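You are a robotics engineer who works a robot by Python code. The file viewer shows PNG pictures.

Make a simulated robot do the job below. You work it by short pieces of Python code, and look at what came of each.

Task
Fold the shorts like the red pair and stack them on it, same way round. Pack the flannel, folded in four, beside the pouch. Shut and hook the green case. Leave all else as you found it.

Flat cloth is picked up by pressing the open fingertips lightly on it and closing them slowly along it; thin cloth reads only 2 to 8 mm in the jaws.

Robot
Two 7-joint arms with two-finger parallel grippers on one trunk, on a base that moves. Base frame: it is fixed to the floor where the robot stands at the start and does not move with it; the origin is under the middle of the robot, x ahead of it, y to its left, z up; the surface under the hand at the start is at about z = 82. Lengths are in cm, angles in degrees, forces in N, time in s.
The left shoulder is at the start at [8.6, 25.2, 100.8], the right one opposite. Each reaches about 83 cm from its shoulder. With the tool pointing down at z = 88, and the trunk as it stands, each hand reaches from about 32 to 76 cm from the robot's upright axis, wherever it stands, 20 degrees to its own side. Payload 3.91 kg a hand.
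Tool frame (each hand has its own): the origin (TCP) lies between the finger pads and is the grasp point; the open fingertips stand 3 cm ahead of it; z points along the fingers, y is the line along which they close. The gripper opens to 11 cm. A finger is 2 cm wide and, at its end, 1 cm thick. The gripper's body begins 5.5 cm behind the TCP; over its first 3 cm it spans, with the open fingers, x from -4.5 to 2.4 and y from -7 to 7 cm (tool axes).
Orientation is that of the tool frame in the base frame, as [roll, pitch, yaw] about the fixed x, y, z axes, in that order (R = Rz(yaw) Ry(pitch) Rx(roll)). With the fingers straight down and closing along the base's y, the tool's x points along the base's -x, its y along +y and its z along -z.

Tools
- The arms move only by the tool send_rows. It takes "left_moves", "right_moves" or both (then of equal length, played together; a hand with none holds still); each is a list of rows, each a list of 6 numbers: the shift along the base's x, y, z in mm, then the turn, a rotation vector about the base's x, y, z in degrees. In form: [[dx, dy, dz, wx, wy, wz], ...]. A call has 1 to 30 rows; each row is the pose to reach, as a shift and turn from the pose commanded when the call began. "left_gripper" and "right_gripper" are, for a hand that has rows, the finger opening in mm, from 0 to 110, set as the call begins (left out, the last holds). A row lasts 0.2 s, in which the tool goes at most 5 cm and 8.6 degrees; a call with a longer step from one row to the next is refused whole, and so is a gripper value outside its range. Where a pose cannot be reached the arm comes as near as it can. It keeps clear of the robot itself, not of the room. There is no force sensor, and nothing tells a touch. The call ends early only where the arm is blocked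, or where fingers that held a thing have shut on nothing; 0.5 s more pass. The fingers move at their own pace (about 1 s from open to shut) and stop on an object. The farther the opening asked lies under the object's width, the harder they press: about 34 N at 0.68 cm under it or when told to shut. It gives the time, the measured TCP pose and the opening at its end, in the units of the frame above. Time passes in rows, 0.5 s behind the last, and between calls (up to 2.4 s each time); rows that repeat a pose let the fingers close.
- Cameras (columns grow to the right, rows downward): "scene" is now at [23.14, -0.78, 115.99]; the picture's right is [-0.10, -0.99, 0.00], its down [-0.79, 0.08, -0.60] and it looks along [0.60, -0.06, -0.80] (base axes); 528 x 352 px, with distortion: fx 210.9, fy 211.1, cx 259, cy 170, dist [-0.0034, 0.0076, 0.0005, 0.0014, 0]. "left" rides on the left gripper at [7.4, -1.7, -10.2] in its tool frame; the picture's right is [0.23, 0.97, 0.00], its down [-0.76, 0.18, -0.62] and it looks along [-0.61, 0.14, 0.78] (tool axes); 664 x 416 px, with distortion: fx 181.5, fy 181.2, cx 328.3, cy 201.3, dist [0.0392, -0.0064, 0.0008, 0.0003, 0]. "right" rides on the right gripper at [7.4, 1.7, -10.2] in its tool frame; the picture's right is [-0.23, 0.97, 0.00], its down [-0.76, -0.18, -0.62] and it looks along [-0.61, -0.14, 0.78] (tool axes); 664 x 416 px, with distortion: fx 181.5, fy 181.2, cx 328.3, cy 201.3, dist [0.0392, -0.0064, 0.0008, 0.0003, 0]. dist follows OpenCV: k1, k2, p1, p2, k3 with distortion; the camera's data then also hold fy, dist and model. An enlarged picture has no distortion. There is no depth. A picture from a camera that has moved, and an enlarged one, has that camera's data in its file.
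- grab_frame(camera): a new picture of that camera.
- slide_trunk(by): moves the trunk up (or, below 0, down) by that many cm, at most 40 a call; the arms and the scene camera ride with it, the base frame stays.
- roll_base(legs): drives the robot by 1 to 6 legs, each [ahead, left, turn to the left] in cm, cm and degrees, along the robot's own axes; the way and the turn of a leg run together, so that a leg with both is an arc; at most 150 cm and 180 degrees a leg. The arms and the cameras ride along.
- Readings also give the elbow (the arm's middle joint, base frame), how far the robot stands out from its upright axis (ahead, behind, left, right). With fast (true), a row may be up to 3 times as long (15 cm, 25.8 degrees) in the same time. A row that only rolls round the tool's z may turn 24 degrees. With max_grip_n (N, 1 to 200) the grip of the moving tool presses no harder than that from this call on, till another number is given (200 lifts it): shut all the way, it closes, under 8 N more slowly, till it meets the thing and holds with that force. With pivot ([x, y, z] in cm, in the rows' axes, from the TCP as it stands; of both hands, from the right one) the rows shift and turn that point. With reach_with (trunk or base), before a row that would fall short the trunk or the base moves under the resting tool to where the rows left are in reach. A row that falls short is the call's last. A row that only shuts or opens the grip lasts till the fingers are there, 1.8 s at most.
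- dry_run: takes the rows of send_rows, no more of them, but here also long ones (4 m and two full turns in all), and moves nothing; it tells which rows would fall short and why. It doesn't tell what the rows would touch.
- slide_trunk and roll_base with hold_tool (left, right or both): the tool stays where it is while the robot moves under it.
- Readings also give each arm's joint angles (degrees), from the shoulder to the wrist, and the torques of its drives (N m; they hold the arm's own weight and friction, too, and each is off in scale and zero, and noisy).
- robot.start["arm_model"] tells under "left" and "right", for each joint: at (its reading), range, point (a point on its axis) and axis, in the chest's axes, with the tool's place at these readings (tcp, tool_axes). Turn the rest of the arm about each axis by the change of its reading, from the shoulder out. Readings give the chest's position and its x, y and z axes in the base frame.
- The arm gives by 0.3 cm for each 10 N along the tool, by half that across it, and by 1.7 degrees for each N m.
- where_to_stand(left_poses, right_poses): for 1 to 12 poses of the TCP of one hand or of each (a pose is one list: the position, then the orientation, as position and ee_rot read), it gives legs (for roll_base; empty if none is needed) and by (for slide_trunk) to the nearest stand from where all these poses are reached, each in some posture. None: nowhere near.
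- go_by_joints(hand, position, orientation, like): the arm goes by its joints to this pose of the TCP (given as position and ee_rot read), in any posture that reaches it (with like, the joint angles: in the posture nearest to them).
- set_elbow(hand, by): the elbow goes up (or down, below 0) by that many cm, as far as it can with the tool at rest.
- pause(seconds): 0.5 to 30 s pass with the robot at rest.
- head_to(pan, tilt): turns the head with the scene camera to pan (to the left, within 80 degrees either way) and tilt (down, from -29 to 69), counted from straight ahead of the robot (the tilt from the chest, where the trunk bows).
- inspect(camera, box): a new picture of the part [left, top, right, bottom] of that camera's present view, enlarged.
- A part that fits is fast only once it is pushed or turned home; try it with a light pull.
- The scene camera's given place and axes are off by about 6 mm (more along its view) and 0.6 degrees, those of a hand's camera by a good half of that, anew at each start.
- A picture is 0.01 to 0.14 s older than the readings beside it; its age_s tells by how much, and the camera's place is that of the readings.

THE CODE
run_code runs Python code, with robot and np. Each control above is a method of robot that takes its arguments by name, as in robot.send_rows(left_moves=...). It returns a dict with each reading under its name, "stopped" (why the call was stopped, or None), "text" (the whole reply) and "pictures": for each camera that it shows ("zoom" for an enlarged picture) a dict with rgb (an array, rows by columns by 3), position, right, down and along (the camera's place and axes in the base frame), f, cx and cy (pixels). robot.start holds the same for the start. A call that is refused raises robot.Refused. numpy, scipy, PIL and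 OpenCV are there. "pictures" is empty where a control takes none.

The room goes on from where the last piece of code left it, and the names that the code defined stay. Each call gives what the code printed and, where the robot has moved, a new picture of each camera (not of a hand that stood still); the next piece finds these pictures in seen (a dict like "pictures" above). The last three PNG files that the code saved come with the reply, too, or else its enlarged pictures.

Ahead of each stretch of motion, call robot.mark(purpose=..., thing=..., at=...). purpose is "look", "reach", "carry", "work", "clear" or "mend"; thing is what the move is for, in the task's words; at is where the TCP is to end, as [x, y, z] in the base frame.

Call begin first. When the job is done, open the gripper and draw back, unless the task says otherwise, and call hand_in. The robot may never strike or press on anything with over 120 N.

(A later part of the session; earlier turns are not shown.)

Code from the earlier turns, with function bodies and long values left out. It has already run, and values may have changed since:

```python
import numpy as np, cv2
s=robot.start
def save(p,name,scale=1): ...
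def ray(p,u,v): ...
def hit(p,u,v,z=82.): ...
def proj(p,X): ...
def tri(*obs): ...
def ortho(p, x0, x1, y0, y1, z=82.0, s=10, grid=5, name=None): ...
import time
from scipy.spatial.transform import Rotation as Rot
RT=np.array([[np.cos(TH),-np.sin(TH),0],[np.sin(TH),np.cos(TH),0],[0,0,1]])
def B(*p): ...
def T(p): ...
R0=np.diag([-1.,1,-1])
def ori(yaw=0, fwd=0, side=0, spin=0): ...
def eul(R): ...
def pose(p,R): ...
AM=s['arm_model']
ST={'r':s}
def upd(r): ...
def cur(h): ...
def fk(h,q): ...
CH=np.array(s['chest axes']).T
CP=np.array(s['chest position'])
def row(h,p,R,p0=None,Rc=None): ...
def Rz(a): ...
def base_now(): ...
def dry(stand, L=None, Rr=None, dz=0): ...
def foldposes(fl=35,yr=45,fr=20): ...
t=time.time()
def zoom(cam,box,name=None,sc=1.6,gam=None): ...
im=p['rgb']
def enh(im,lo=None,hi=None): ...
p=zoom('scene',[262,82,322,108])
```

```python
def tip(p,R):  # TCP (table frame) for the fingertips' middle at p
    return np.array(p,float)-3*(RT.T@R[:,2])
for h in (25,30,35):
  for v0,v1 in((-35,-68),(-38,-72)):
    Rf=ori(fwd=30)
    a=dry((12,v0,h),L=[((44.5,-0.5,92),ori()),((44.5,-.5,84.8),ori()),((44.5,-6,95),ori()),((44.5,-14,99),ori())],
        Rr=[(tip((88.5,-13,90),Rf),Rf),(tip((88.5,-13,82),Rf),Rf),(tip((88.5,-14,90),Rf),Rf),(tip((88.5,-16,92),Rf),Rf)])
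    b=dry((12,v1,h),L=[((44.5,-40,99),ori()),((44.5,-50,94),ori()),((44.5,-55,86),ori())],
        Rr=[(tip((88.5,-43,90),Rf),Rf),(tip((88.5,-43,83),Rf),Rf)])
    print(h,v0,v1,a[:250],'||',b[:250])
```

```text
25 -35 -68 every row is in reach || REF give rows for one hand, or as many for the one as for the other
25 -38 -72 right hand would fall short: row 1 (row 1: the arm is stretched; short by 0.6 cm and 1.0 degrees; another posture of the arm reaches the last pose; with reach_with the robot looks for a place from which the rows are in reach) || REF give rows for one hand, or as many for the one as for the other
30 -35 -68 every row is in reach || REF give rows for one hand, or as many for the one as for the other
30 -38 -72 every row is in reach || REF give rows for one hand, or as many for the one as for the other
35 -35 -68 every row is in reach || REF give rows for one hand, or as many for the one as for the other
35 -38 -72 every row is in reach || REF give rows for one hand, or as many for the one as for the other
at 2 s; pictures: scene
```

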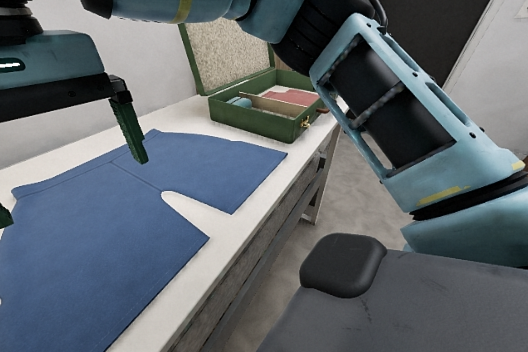

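```python
for h in (25,30):
  for v1 in(-62,-66,-70,-74):
    Rf=ori(fwd=30)
    b=dry((12,v1,h),L=[((44.5,-40,99),ori()),((44.5,-50,94),ori()),((44.5,-55,86),ori())],
        Rr=[(tip((88.5,-40,91),Rf),Rf),(tip((88.5,-42,88),Rf),Rf),(tip((88.5,-43,83),Rf),Rf)])
    print(h,v1,b[:330])
```

```text
25 -62 every row is in reach
25 -66 right hand would fall short: row 1, 2 (row 1: the arm is stretched; short by 2.0 cm and 2.0 degrees; another posture of the arm reaches the last pose; with reach_with the robot looks for a place from which the rows are in reach)
25 -70 right hand would fall short: row 1, 2, 3 (row 1: the arm would meet the robot's body; short by 6.4 cm and 7.0 degrees; the last pose is in reach with the trunk moved by -15.0 cm; with reach_with the robot looks for a place from which the rows are in reach)
25 -74 right hand would fall short: row 1, 2, 3 (row 1: the arm would meet the robot's body; short by 10.7 cm and 11.0 degrees; no clear posture reaches the last pose from here; it does with the base 10.0 cm ahead and 0.0 to the left; with reach_with the robot looks for a place from which the rows are in reach)
30 -62 every row is in reach
30 -66 every row is in reach
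30 -70 right hand would fall short: row 1, 2 (row 1: the arm is stretched; short by 2.4 cm and 3.0 degrees; another posture of the arm reaches the last pose; with reach_with the robot looks for a place from which the rows are in reach)
30 -74 right hand would fall short: row 1, 2, 3 (row 1: the arm is stretched; short by 6.9 cm and 7.0 degrees; no clear posture reaches the last pose from here; it does with the base 10.0 cm ahead and 0.0 to the left; it does with the tool turned by [5.0, -28.0, 11.0] degrees about the base axes; with reach_with the robot looks for a p
at 2 s; pictures: scene
```

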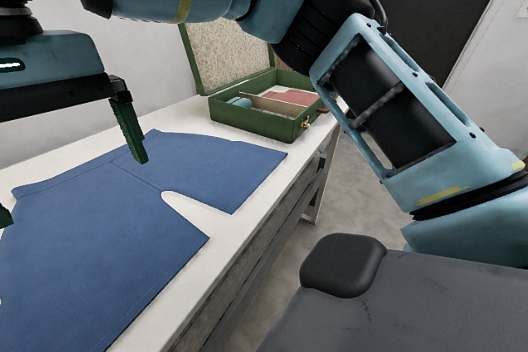

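```python
from scipy.interpolate import PchipInterpolator
from scipy.spatial.transform import Slerp
CMD={h:cur(h) for h in('left','right')}
def sync(hs=('left','right')):
    for h in hs: CMD[h]=cur(h)
def status(r=None):
    r=r or ST['r']
    x,y,hd=r['robot x, y, heading']
    out='t=%.1f stop=%s base(u,v,h)=%s %.1f'%(r['clock'],r['stopped'],T((x,y,0))[:2],hd-7.6)
    for h in('left','right'):
        p,R=cur(h)
        out+='\n %s tcp %s err %s aerr %.1f open %.2f q %s tq %s elbow %s'%(h,T(p),T(p-CMD[h][0]),np.degrees(Rot.from_matrix(R@CMD[h][1].T).magnitude()),r[h+'_opening'],[int(a) for a in r[h+'_joint angles']],r[h+'_joint torques'],np.round(T(r[h+'_elbow'])))
    print(out)
    extra=[l for l in r['text'].split('\n') if not any(l.startswith(k) for k in('clock','left_','right_','trunk travel','robot x','stands','chest','head pan'))]
    if extra: print(' ',extra)
def leg(p0,h0,p1,h1):
    th=np.radians(h1-h0); d=Rz(-(h0+(h1-h0)/2))@(p1-p0)
    if abs(th)>1e-4: d=d/(np.sin(th/2)/(th/2))
    return [float(d[0]),float(d[1]),float(h1-h0)]
def drive(*stands,**kw):
    x,y,h0=ST['r']['robot x, y, heading']; p0=np.array([x,y,0.]); legs=[]
    for u,v,h in stands:
        p1=B(u,v,0); legs.append(leg(p0,h0,p1,h+7.6)); p0,h0=p1,h+7.6
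    r=upd(robot.roll_base(legs=legs,**kw)); sync(); status(r); return r
def mark(purpose,thing,p): robot.mark(purpose=purpose,thing=thing,at=[float(round(x,1)) for x in B(p)])
def plan(W,speed=16.,wsp=32.,n=None,ease=True,start=None):
    # W: {hand:[(p table,R base),...]} equal counts; returns {hand:[(p base,R)]} one per 0.2 s
    P={};Rs={}
    for h,w in W.items():
        c=(start or CMD)[h]
        P[h]=np.array([c[0]]+[B(p) for p,R in w]); Rs[h]=Rot.from_matrix([c[1]]+[R for p,R in w])
    m=len(next(iter(P.values())))
    sp=np.broadcast_to(np.array(speed,float),(m-1,))
    dt=np.zeros(m-1)
    for h in W:
        dt=np.maximum(dt,np.linalg.norm(np.diff(P[h],axis=0),axis=1)/sp)
        dt=np.maximum(dt,np.degrees((Rs[h][1:]*Rs[h][:-1].inv()).magnitude())/wsp)
    tt=np.r_[0,np.cumsum(np.maximum(dt,1e-2))]
    N=n or max(1,int(np.ceil(tt[-1]/.2*(1.1 if ease else 1))))
    while True:
        a=np.arange(1,N+1)/N
        if ease and N>3: a=.7*a+.3*(3*a*a-2*a**3)
        ts=np.clip(a*tt[-1],0,tt[-1]); out={}; ok=True
        for h in W:
            pp=PchipInterpolator(tt,P[h])(ts) if m>2 else P[h][0]+np.outer(ts/tt[-1],P[h][1]-P[h][0])
            rr=Slerp(tt,Rs[h])(ts); out[h]=list(zip(pp,rr.as_matrix()))
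            al=Rot.concatenate([Rs[h][:1],rr])
            if np.linalg.norm(np.diff(np.vstack([P[h][:1],pp]),axis=0),axis=1).max()>4.9 or np.degrees((al[1:]*al[:-1].inv()).magnitude()).max()>8.4: ok=False
        if ok: return out
        N+=1
def move(L=None,R=None,lg=None,rg=None,speed=16.,wsp=32.,n=None,hold=0,test=False,check=True,quiet=False,**kw):
    W={h:w for h,w in(('left',L),('right',R)) if w}
    out=plan(W,speed,wsp,n)
    for h in out: out[h]+= [out[h][-1]]*hold
    N=len(next(iter(out.values())))
    if test or check:
        idx=np.unique(np.round(np.linspace(0,N-1,min(N,30))).astype(int))
        t=robot.dry_run(**{h+'_moves':[row(h,*out[h][i],*CMD[h]) for i in idx] for h in out})['text']
        if test: print(N,'rows:',t); return
        if 'every row is in reach' not in t: raise RuntimeError('%d rows: %s'%(N,t))
    k=int(np.ceil(N/30)); ed=np.round(np.linspace(0,N,k+1)).astype(int)
    for i0,i1 in zip(ed[:-1],ed[1:]):
        a={h+'_moves':[row(h,p,Rm,*CMD[h]) for p,Rm in out[h][i0:i1]] for h in out}
        if i0==0:
            if lg is not None: a['left_gripper']=lg
            if rg is not None: a['right_gripper']=rg
        r=upd(robot.send_rows(**a,**kw))
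        if r['stopped']: sync(out.keys()); break
        for h in out: CMD[h]=out[h][i1-1]
    if not quiet: status(r)
    return r
def here(h): return (RT.T@CMD[h][0],CMD[h][1])
def grip(lg=None,rg=None,**kw):
    a={}
    if lg is not None: a.update(left_moves=[[0]*6],left_gripper=lg)
    if rg is not None: a.update(right_moves=[[0]*6],right_gripper=rg)
    r=upd(robot.send_rows(**a,**kw)); status(r); return r
def grab(c): return robot.grab_frame(camera=c)['pictures'][c]
def tf(p):  # camera data into the table frame
    q=dict(p)
    for k in('position','right','down','along'): q[k]=RT.T@np.array(p[k],float)
    return q
def top(p,u0,u1,v0,v1,z=81.8,s=10,grid=5,name=None): return ortho(tf(p),u0,u1,v0,v1,z,s,grid,name)
def hitT(p,u,v,z=81.8): return hit(tf(p),u,v,z)
def triT(*obs): return tri(*[(tf(p),u,v) for p,u,v in obs])
mark('reach','shorts',(88.5,-13,92))
drive((12,-36,30))
r=upd(robot.head_to(pan=-8,tilt=48))
```

```text
t=5.6 stop=None base(u,v,h)=[ 12.74 -36.62] 30.3
 left tcp [37.11 20.05 98.18] err [0. 0. 0.] aerr 0.0 open 11.00 q [156, 61, -102, 100, 107, -101, 39] tq [12.91, -5.88, 8.16, -1.5, 0.02, 0.04, -0.11] elbow [  7.  22. 110.]
 right tcp [ 55.64 -19.94 106.38] err [0. 0. 0.] aerr 0.0 open 11.00 q [154, 23, -84, 95, -61, 103, -103] tq [14.14, -2.28, 7.28, -2.27, -0.2, 0.06, 0.41] elbow [ 62. -49. 117.]
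at 7 s; pictures: scene, right, left
```

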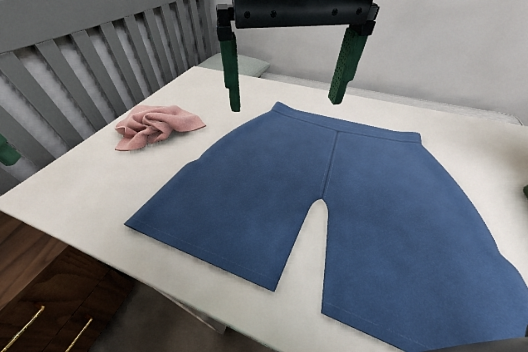

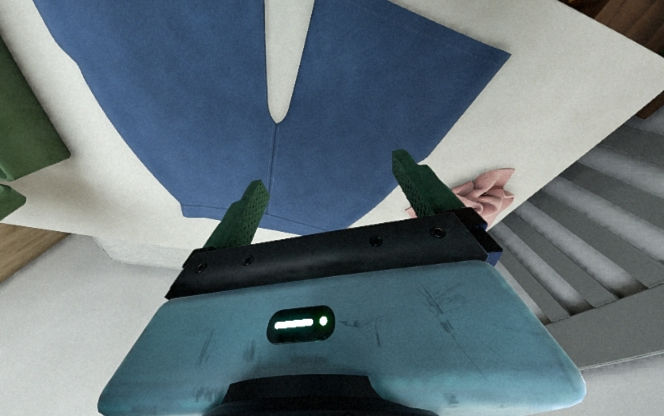

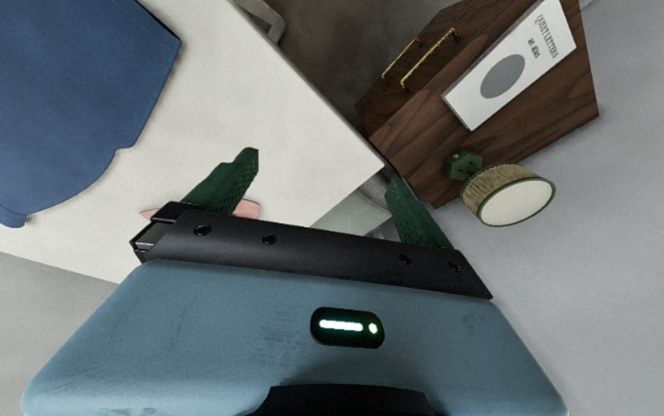

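```python
S2=dict(seen)
top(S2['scene'],32,102,-70,35,s=10,name='a.png')
top(S2['right'],32,102,-70,35,s=10,name='b.png')
print('hemL',triT((S2['scene'],124,224),(S2['right'],511,54),(S2['left'],181,41)))
print('crotch',triT((S2['scene'],320,199),(S2['right'],277,123)))
print('waistR',triT((S2['scene'],420,133),(S2['right'],184,217)))
print('tablecorner',triT((S2['right'],666,55),(S2['left'],386,165)))
print('lamp',hitT(S2['left'],515,202,90),hitT(S2['left'],515,202,80),hitT(S2['left'],462,165,55))
```

```text
hemL (array([41.33,  3.08, 82.6 ]), [0.26, 0.31, 0.4])
crotch (array([ 60.47, -28.05,  81.36]), [0.14, 0.14])
waistR (array([ 91.65, -48.37,  81.2 ]), [0.11, 0.11])
tablecorner (array([34.43, 31.68, 78.23]), [1.93, 1.93])
lamp [26.44 41.94 90.  ] [23.59 56.72 80.  ] [22.96 64.84 55.  ]
at 7 s; pictures: a.png, b.png
```

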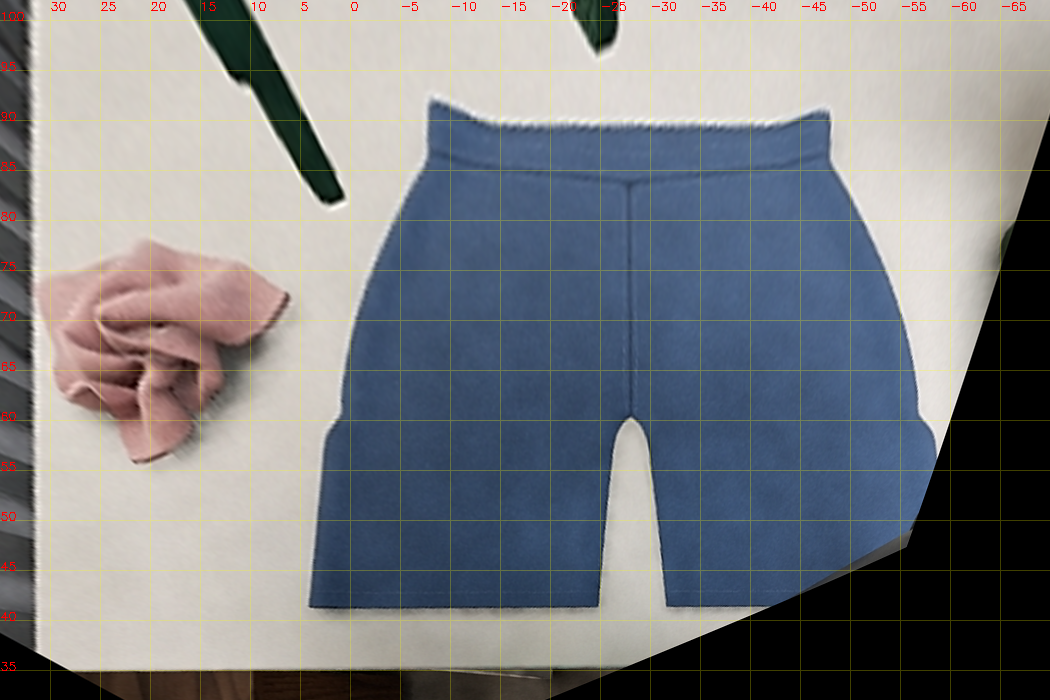

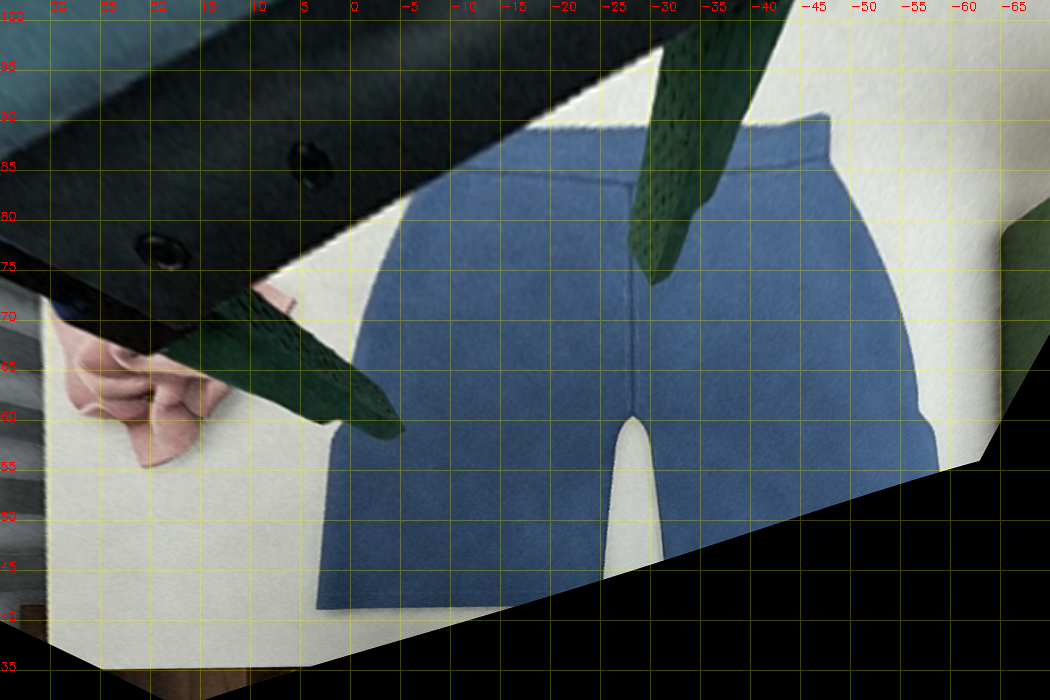

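```python
Rf=ori(fwd=28)
mark('reach','shorts',(44.6,-0.4,88))
move(L=[((43,3,93),ori(yaw=8)),((44.6,-0.4,88.5),ori())],R=[(tip((80,-14,94),ori(fwd=20,yaw=8)),ori(fwd=20,yaw=8)),(tip((87,-12.3,85.5),Rf),Rf)],lg=52,rg=52,speed=20)
```

```text
t=9.8 stop=None base(u,v,h)=[ 12.75 -36.64] 30.3
 left tcp [44.64 -0.5  88.5 ] err [ 0.04 -0.1   0.  ] aerr 0.4 open 5.15 q [145, 38, -101, 115, 104, -84, 44] tq [14.94, -0.94, 8.03, -1.17, 0.0, 0.08, -0.13] elbow [ 21.  19. 110.]
 right tcp [ 85.6  -12.38  88.18] err [ 0.01 -0.08  0.03] aerr 0.1 open 5.19 q [134, 9, -103, 49, -101, 77, -108] tq [21.08, -1.69, 5.48, -1.14, -0.65, -0.24, 0.47] elbow [ 63. -40. 106.]
  ["left joints allow a turn about the tool's z of: [220.0, -130.0]", "right joints allow a turn about the tool's z of: [280.0, -60.0]"]
at 10 s; pictures: scene, right, left
```

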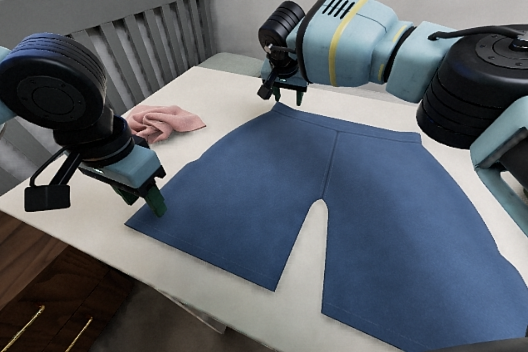

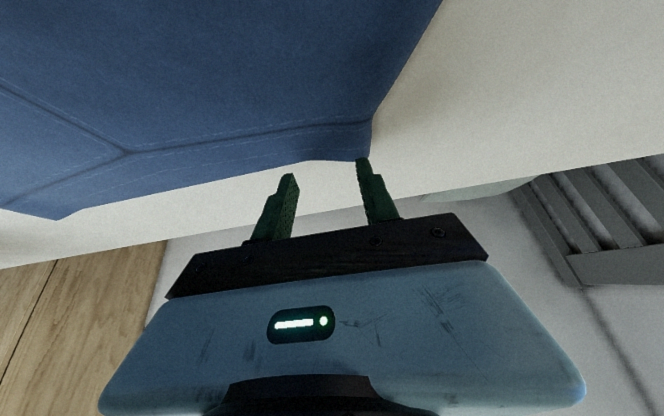

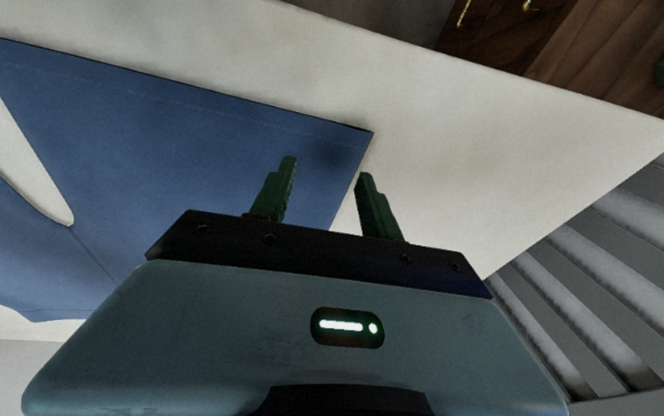

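```python
S3=dict(seen)
top(S3['left'],30,60,-20,15,s=20,name='a.png')
top(S3['right'],72,102,-30,5,s=20,name='b.png')
zoom('left',[230,60,430,260],'c.png',1.3)
```

```text
at 10 s; pictures: a.png, b.png, c.png
```

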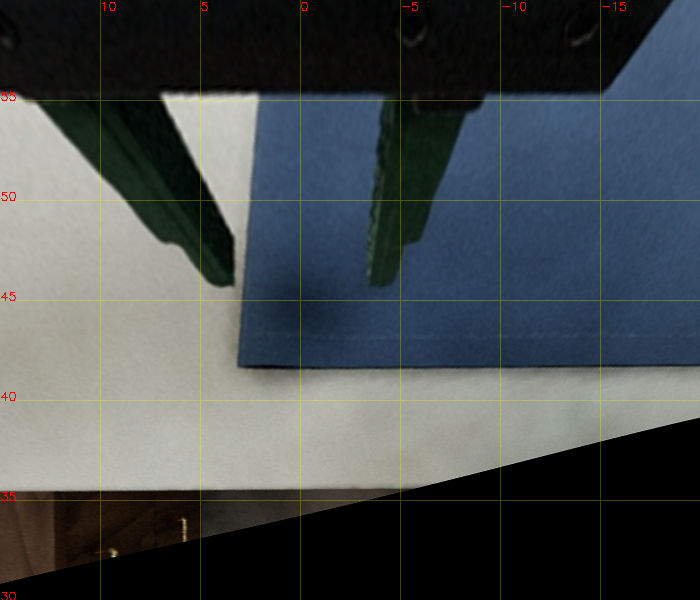

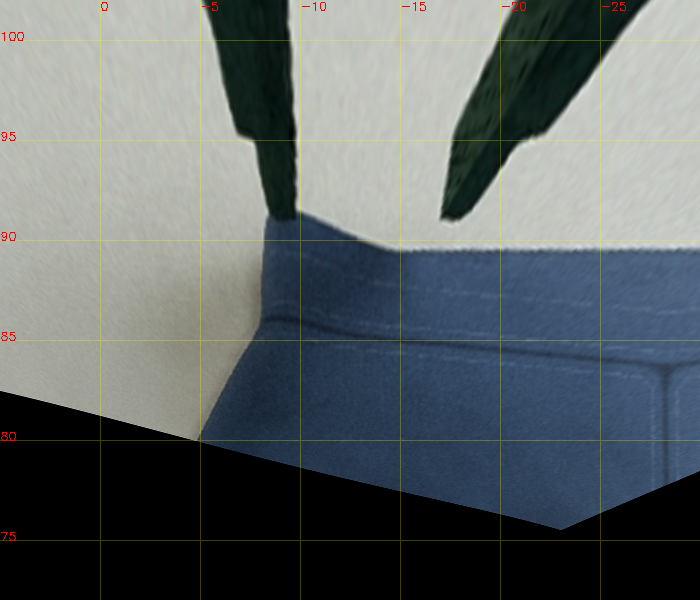

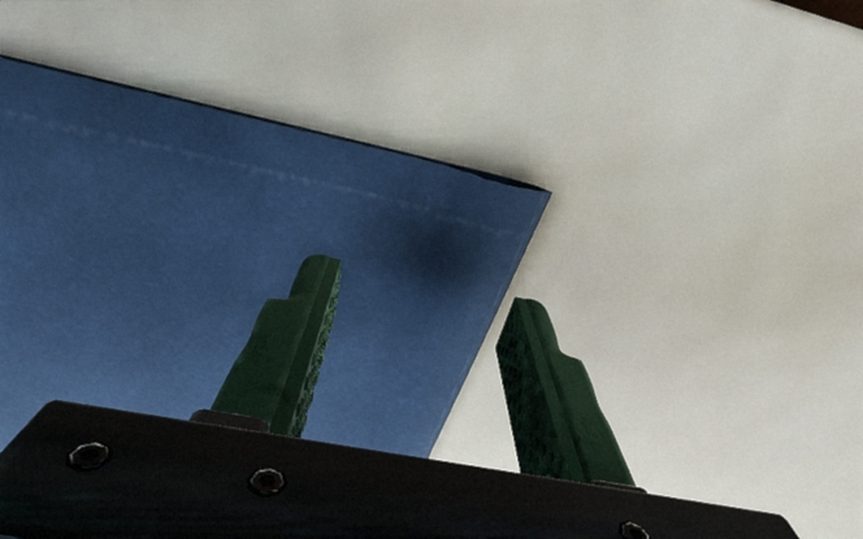

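```python
mark('reach','shorts',(44.6,-1.4,84.7))
move(L=[((44.6,-1.3,86.3),ori()),((44.6,-1.3,84.7),ori())],R=[(tip((87,-12.4,83.6),Rf),Rf),(tip((87,-12.4,82.0),Rf),Rf)],lg=60,rg=60,speed=[8,4])
zoom('left',[230,90,430,240],'a.png',1.3);zoom('right',[230,90,430,240],'b.png',1.3)
```

```text
t=10.7 stop=None base(u,v,h)=[ 12.75 -36.64] 30.3
 left tcp [44.59 -1.38 85.38] err [-0.01 -0.08  0.68] aerr 0.3 open 5.93 q [142, 37, -104, 117, 100, -81, 46] tq [9.1, -1.97, 3.71, 0.02, -0.1, 0.3, -0.19] elbow [ 22.  19. 109.]
 right tcp [ 85.57 -12.46  85.34] err [-0.02 -0.06  0.69] aerr 0.7 open 5.97 q [132, 10, -104, 50, -103, 74, -105] tq [12.72, -2.69, 3.31, 0.23, 0.48, 0.17, 0.45] elbow [ 63. -40. 104.]
  ["left joints allow a turn about the tool's z of: [220.0, -130.0]", "right joints allow a turn about the tool's z of: [280.0, -60.0]"]
at 11 s; pictures: scene, right, left, a.png, b.png
```

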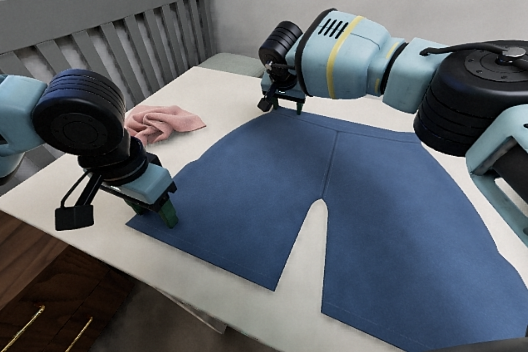

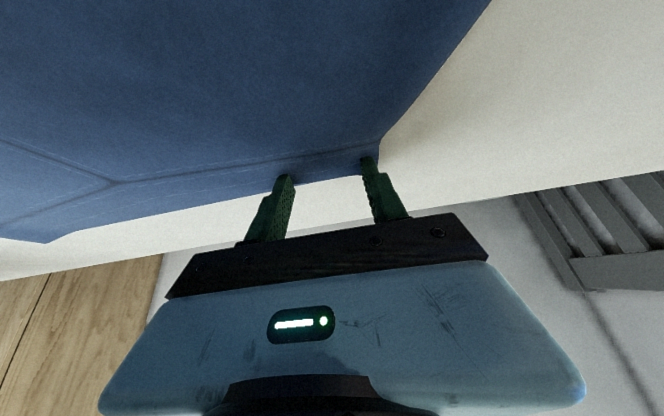

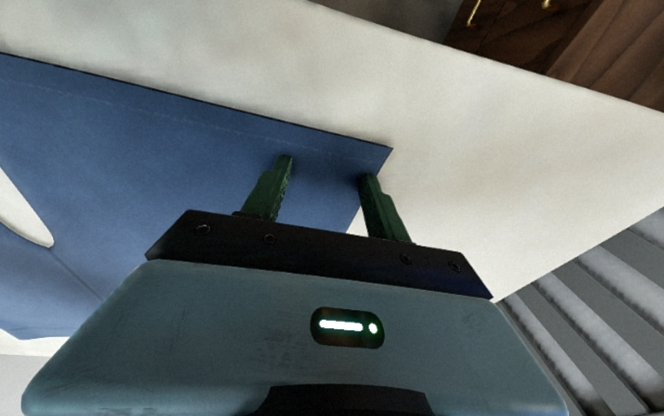

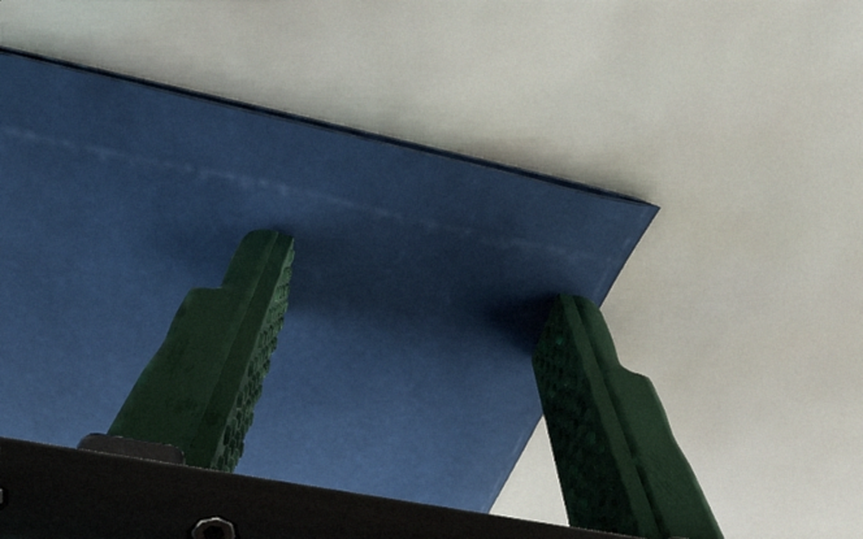

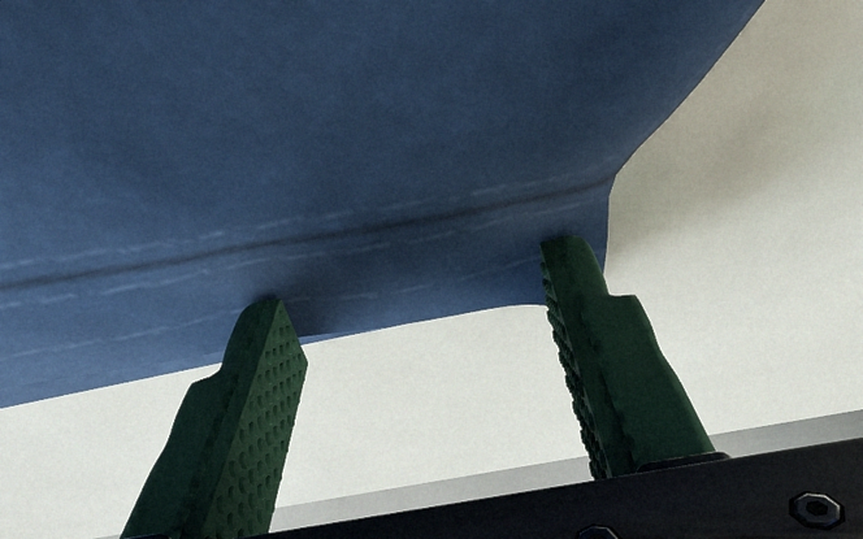

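```python
def off(h,du=0,dv=0,dz=0,R=None):
    p,Rc=here(h); return (p+np.array([du,dv,dz]),Rc if R is None else R)
mark('work','shorts',(44.6,-1.3,85.0))
move(L=[off('left',dz=.33)],R=[off('right',dz=.33)],lg=0,rg=0,n=1,hold=6,max_grip_n=30)
zoom('left',[230,90,430,240],'a.png',1.3);zoom('right',[230,90,430,240],'b.png',1.3)
```

```text
t=12.7 stop=None base(u,v,h)=[ 12.75 -36.64] 30.3
 left tcp [44.61 -1.46 85.45] err [ 0.01 -0.16  0.42] aerr 0.4 open 0.94 q [142, 37, -103, 117, 100, -80, 46] tq [12.15, -1.2, 5.02, -0.4, -0.13, -0.37, -0.24] elbow [ 22.  19. 108.]
 right tcp [ 85.55 -12.42  85.38] err [-0.04 -0.02  0.4 ] aerr 0.2 open 0.86 q [132, 10, -104, 50, -102, 75, -106] tq [16.52, -2.49, 3.91, -0.39, -0.26, -0.13, 0.37] elbow [ 63. -40. 104.]
  ["left joints allow a turn about the tool's z of: [220.0, -130.0]", "right joints allow a turn about the tool's z of: [280.0, -60.0]"]
at 13 s; pictures: scene, right, left, a.png, b.png
```

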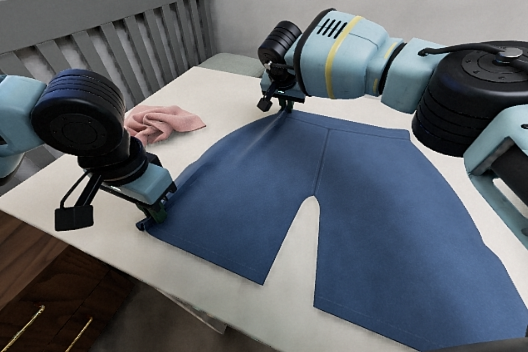

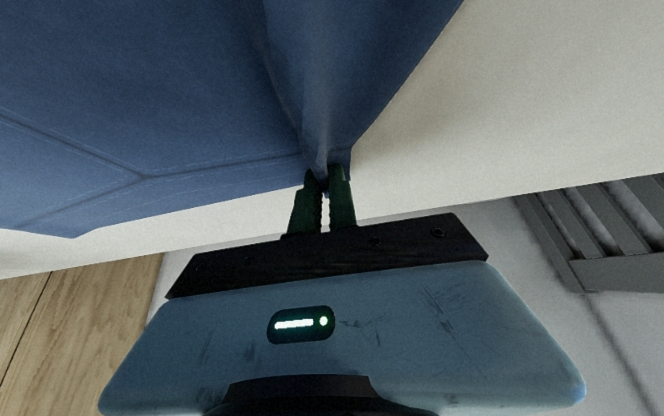

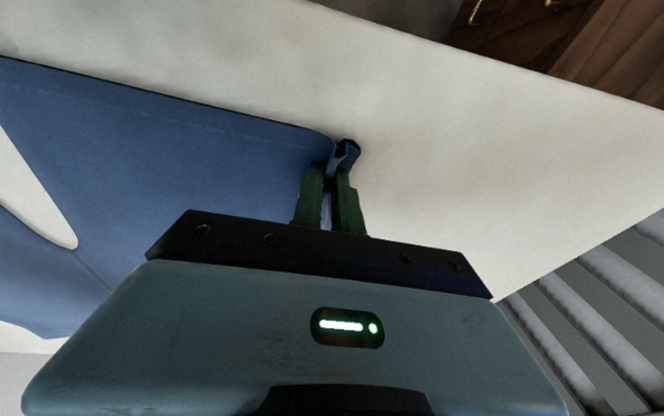

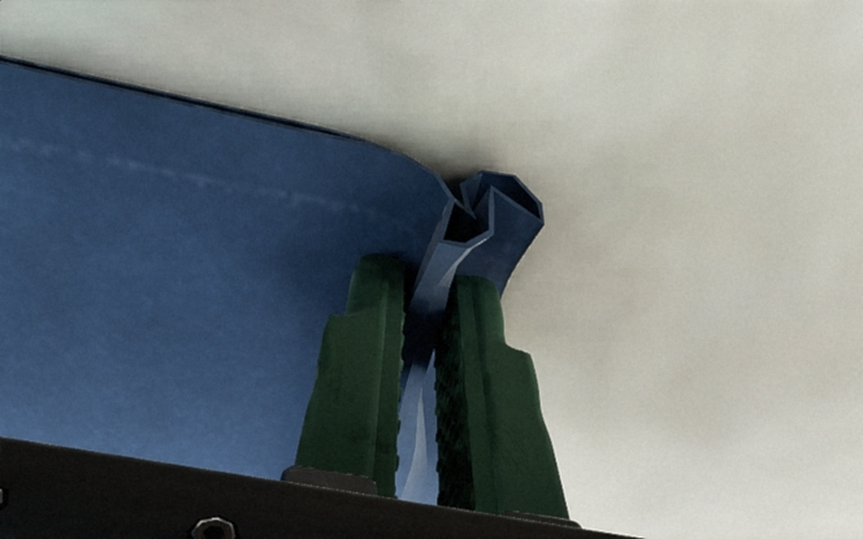

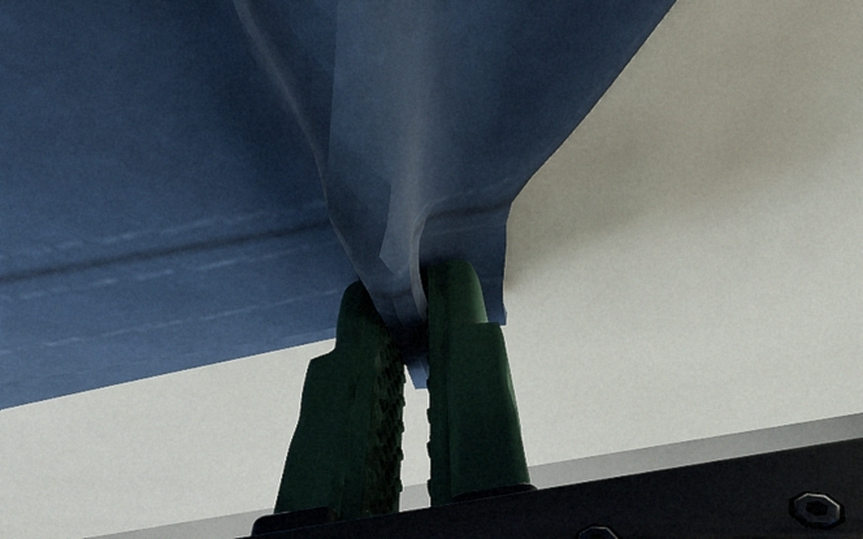

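```python
S4=dict(seen)
top(S4['scene'],32,102,-70,15,z=82.0,s=12,name='a.png')
top(S4['left'],32,102,-70,15,z=82.3,s=12,name='b.png')
top(S4['right'],32,102,-70,15,z=82.3,s=12,name='c.png')
```

```text
at 13 s; pictures: a.png, b.png, c.png
```

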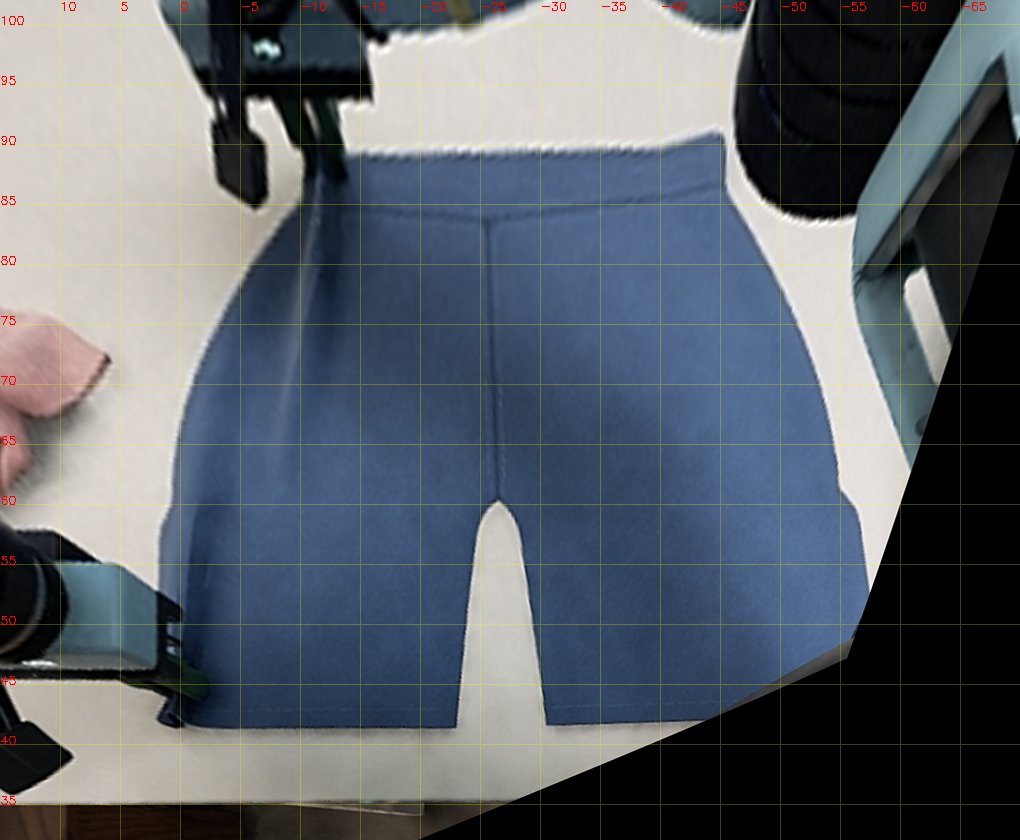

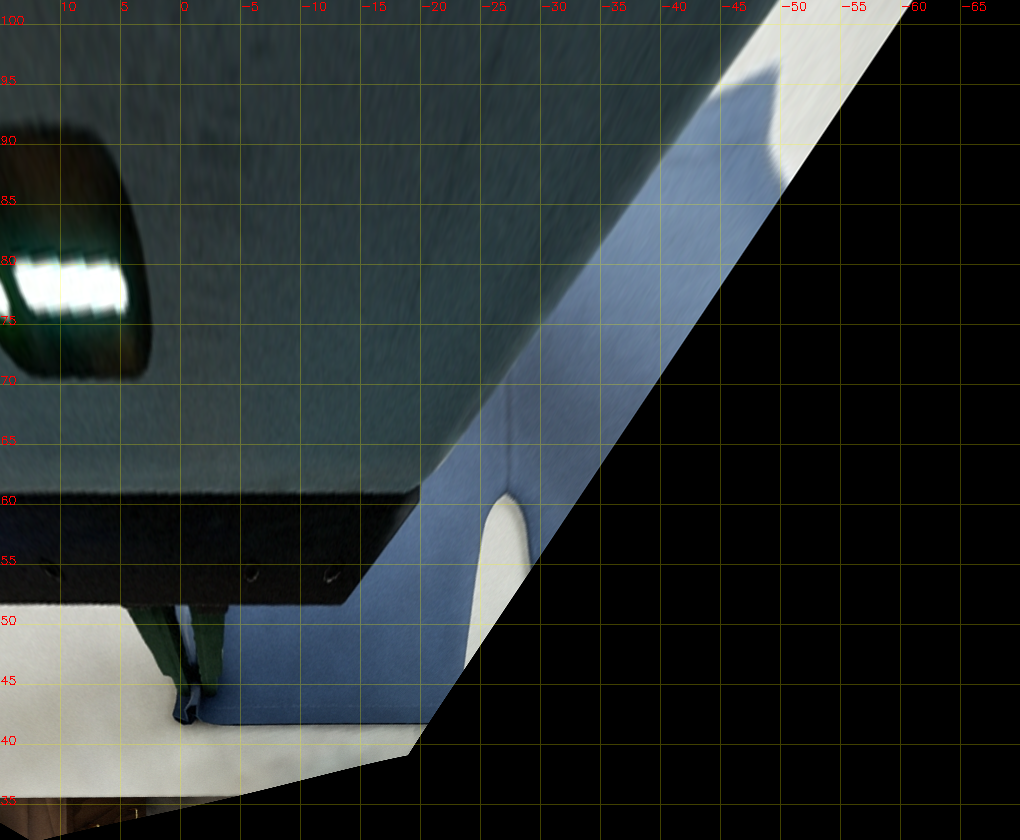

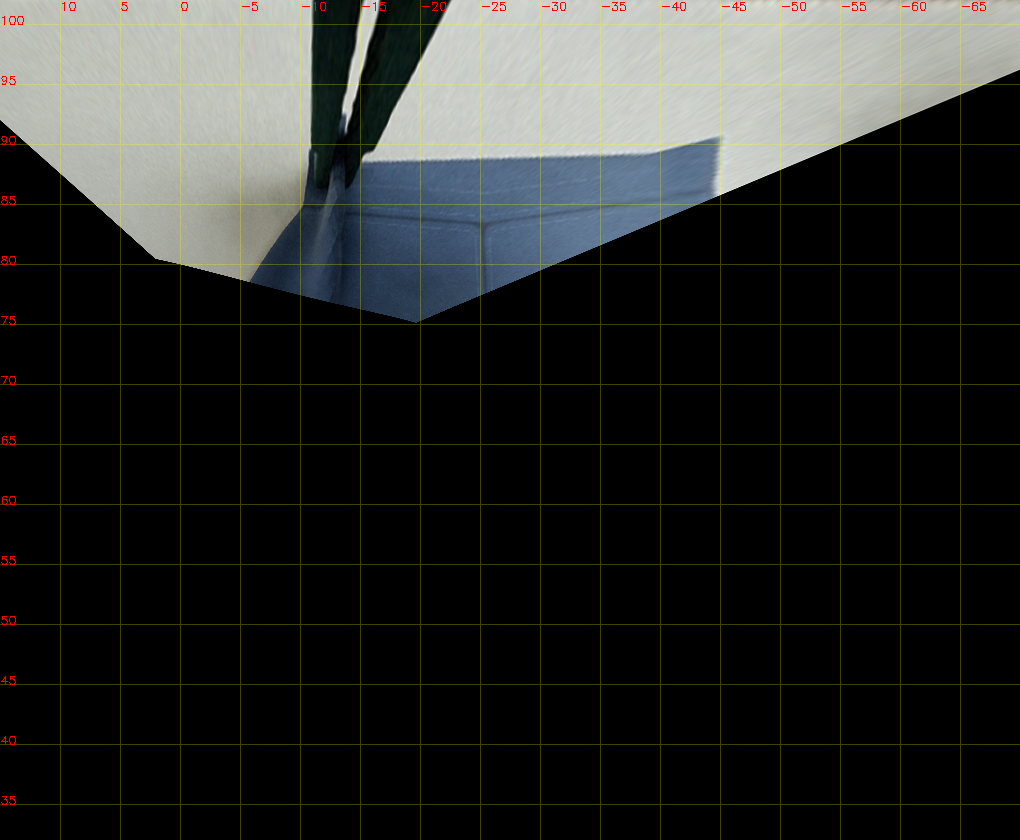

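```python
def TP(p,R): return (tip(p,R),R)
for sr,sl,v1 in((35,25,-61),(45,30,-62),(35,15,-60),(45,35,-64)):
    Ra=ori(fwd=28,side=sr); La=ori(side=sl*.7); Le=ori(side=sl)
    a=dry((12.75,-36.64,30.3),L=[TP((44.6,-3,89),ori(side=3)),TP((44.8,-8,97),ori(side=8)),TP((45.2,-15,103),La)],Rr=[TP((87,-14,87),ori(fwd=28,side=5)),TP((86.8,-19,91.5),ori(fwd=28,side=sr/2)),TP((86.4,-26,93.5),Ra)])
    dv=v1+36.64
    b=dry((12.75,v1,30.3),L=[TP((45.2,-15+dv,103),La),TP((45,-47,94),Le),TP((44.8,-51,84),Le)],Rr=[TP((86.4,-26,93.5),Ra),TP((87,-34,90),Ra),TP((87.3,-37.5,84),Ra)])
    print(sr,sl,v1,a[:300],'||',b[:400])
```

```text
35 25 -61 left hand would fall short: row 3 (row 3: the arm would meet the robot's body; short by 0.8 cm and 1.0 degrees; the last pose is in reach with the trunk moved by 5.0 cm; with reach_with the robot looks for a place from which the rows are in reach) || left hand would fall short: row 1, 2, 3 (row 1: the arm would meet the robot's body; short by 0.9 cm and 1.0 degrees; the last pose is in reach with the trunk moved by 10.0 cm; with reach_with the robot looks for a place from which the rows are in reach)
45 30 -62 left hand would fall short: row 3 (row 3: the arm would meet the robot's body; short by 0.9 cm and 1.0 degrees; the last pose is in reach with the trunk moved by 5.0 cm; with reach_with the robot looks for a place from which the rows are in reach) || left hand would fall short: row 1, 2, 3 (row 1: the arm would meet the robot's body; short by 1.0 cm and 1.0 degrees; the last pose is in reach with the trunk moved by 10.0 cm; with reach_with the robot looks for a place from which the rows are in reach)
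35 15 -60 every row is in reach || left hand would fall short: row 3 (row 3: the arm would meet the robot's body; short by 10.5 cm and 0.0 degrees; another posture of the arm reaches the last pose; with reach_with the robot looks for a place from which the rows are in reach)
45 35 -64 left hand would fall short: row 3 (row 3: the arm would meet the robot's body; short by 1.8 cm and 3.0 degrees; the last pose is in reach with the trunk moved by 5.0 cm; with reach_with the robot looks for a place from which the rows are in reach) || left hand would fall short: row 1, 3 (row 1: the arm would meet the robot's body; short by 2.1 cm and 2.0 degrees; the last pose is in reach with the trunk moved by 15.0 cm; with reach_with the robot looks for a place from which the rows are in reach)
at 13 s; pictures: scene
```

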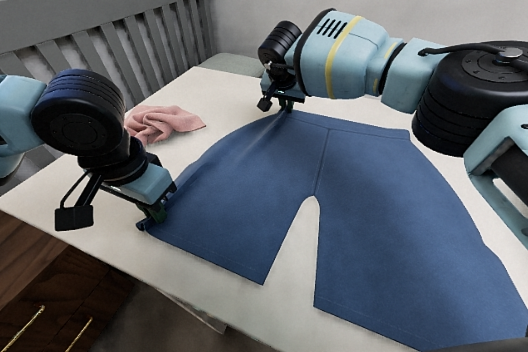

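```python
for sr,sl,v1,ub in((45,25,-66,12.75),(45,30,-68,12.75),(45,20,-66,12.75),(50,30,-68,11),(50,35,-70,12.75)):
    Ra=ori(fwd=28,side=sr); La=ori(side=10); Le=ori(side=sl)
    a=dry((12.75,-36.64,30.3),L=[TP((44.6,-3,89),ori(side=3)),TP((44.8,-7,96),ori(side=6)),TP((45.2,-11.5,100.5),La)],Rr=[TP((87,-14,87),ori(fwd=28,side=5)),TP((86.8,-19,91.5),ori(fwd=28,side=sr/2)),TP((86.4,-26,93.5),Ra)])
    dv=v1+36.64
    b=dry((ub,v1,30.3),L=[TP((45.2,-11.5+dv,100.5),La),TP((45,-47,94),Le),TP((44.8,-51,84),Le)],Rr=[TP((86.4,-26,93.5),Ra),TP((87,-34,90),Ra),TP((87.3,-37.5,84),Ra)])
    print(sr,sl,v1,ub,a[:300],'||',b[:400])
```

```text
45 25 -66 12.75 every row is in reach || every row is in reach
45 30 -68 12.75 every row is in reach || every row is in reach
45 20 -66 12.75 every row is in reach || every row is in reach
50 30 -68 11 every row is in reach || every row is in reach
50 35 -70 12.75 every row is in reach || every row is in reach
at 13 s; pictures: scene
```

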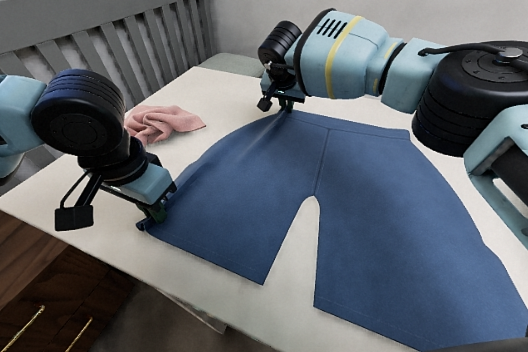

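```python
Ra=ori(fwd=28,side=45); La=ori(side=10)
mark('work','shorts',tip((46,-11.5,100.3),La))
move(L=[TP((44.8,-2.8,88.5),ori(side=3)),TP((45.4,-6.5,95.5),ori(side=6)),TP((46.0,-11.5,100.3),La)],
     R=[TP((86.9,-14,86.5),ori(fwd=28,side=10)),TP((86.7,-19,91.2),ori(fwd=28,side=27)),TP((86.4,-25,93.3),Ra)],speed=14,wsp=28)
```

```text
t=15.3 stop=None base(u,v,h)=[ 12.75 -36.64] 30.3
 left tcp [ 46.04 -12.04 103.28] err [ 0.04 -0.01  0.03] aerr 0.4 open 0.39 q [161, 16, -92, 103, 120, -98, 55] tq [13.24, 1.79, 7.26, -3.33, -0.13, -0.16, -0.23] elbow [ 27.   9. 120.]
 right tcp [ 84.99 -26.86  95.2 ] err [0.   0.02 0.03] aerr 0.2 open 0.86 q [135, 57, -93, 98, -103, 46, -89] tq [14.64, -3.26, 9.63, -0.12, -0.62, -0.69, 0.45] elbow [ 63. -67. 104.]
  ["left joints allow a turn about the tool's z of: [230.0, -10.0]", "right joints allow a turn about the tool's z of: [270.0, -80.0]"]
at 15 s; pictures: scene, right, left
```

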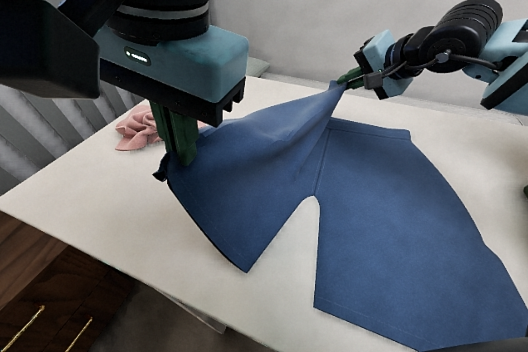

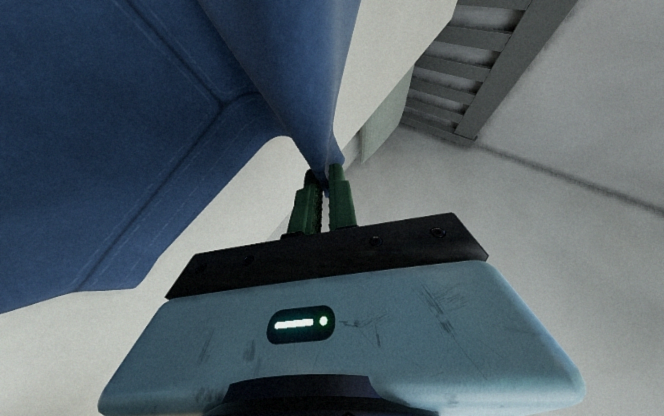

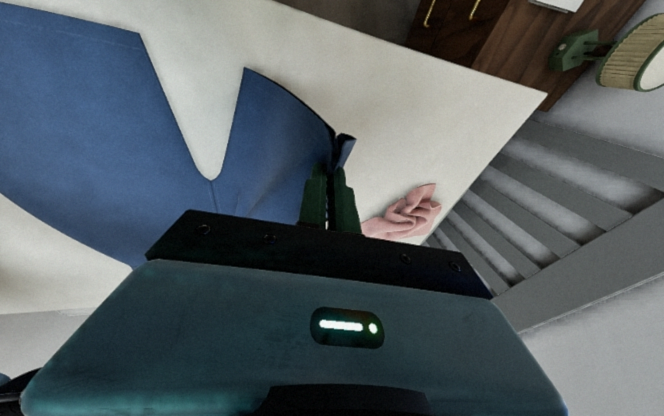

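```python
mark('work','shorts',(44.6,-42,103.3))
drive((11.5,-66.5,30.3),hold_tool='right')
```

```text
t=21.9 stop=None base(u,v,h)=[ 10.7  -66.04] 30.3
 left tcp [ 44.19 -41.62 103.24] err [0. 0. 0.] aerr 0.0 open 0.39 q [161, 16, -92, 103, 120, -98, 55] tq [13.9, 1.8, 7.79, -2.83, 0.61, -0.28, -0.19] elbow [ 25. -21. 120.]
 right tcp [ 84.36 -26.68  95.17] err [0. 0. 0.] aerr 0.0 open 0.86 q [130, -2, -86, 26, -96, 44, -106] tq [22.01, -1.99, 3.32, 0.16, -0.57, -0.91, 0.49] elbow [ 57. -63. 104.]
at 22 s; pictures: scene, right, left
```

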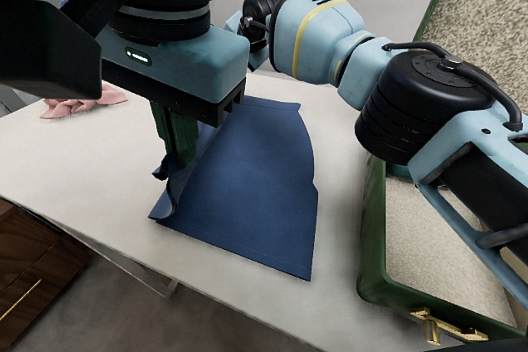

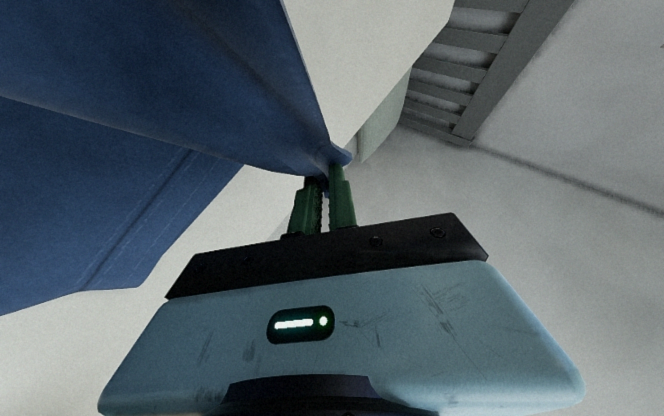

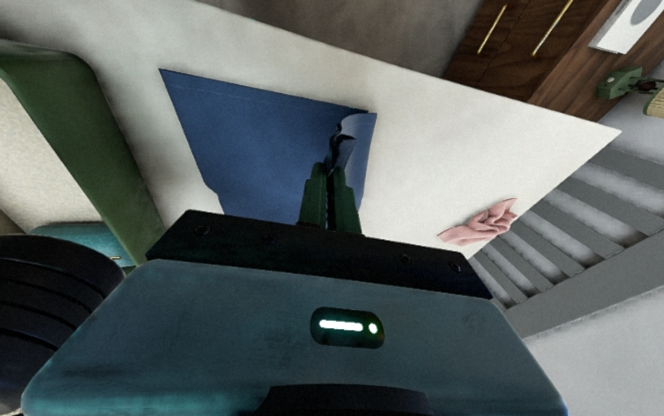

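```python
S5=dict(seen)
top(S5['scene'],32,102,-75,-10,z=82.0,s=12,name='a.png')
top(S5['left'],32,72,-75,-10,z=82.3,s=12,name='b.png')
top(S5['right'],62,102,-75,-10,z=82.3,s=12,name='c.png')
```

```text
at 22 s; pictures: a.png, b.png, c.png
```

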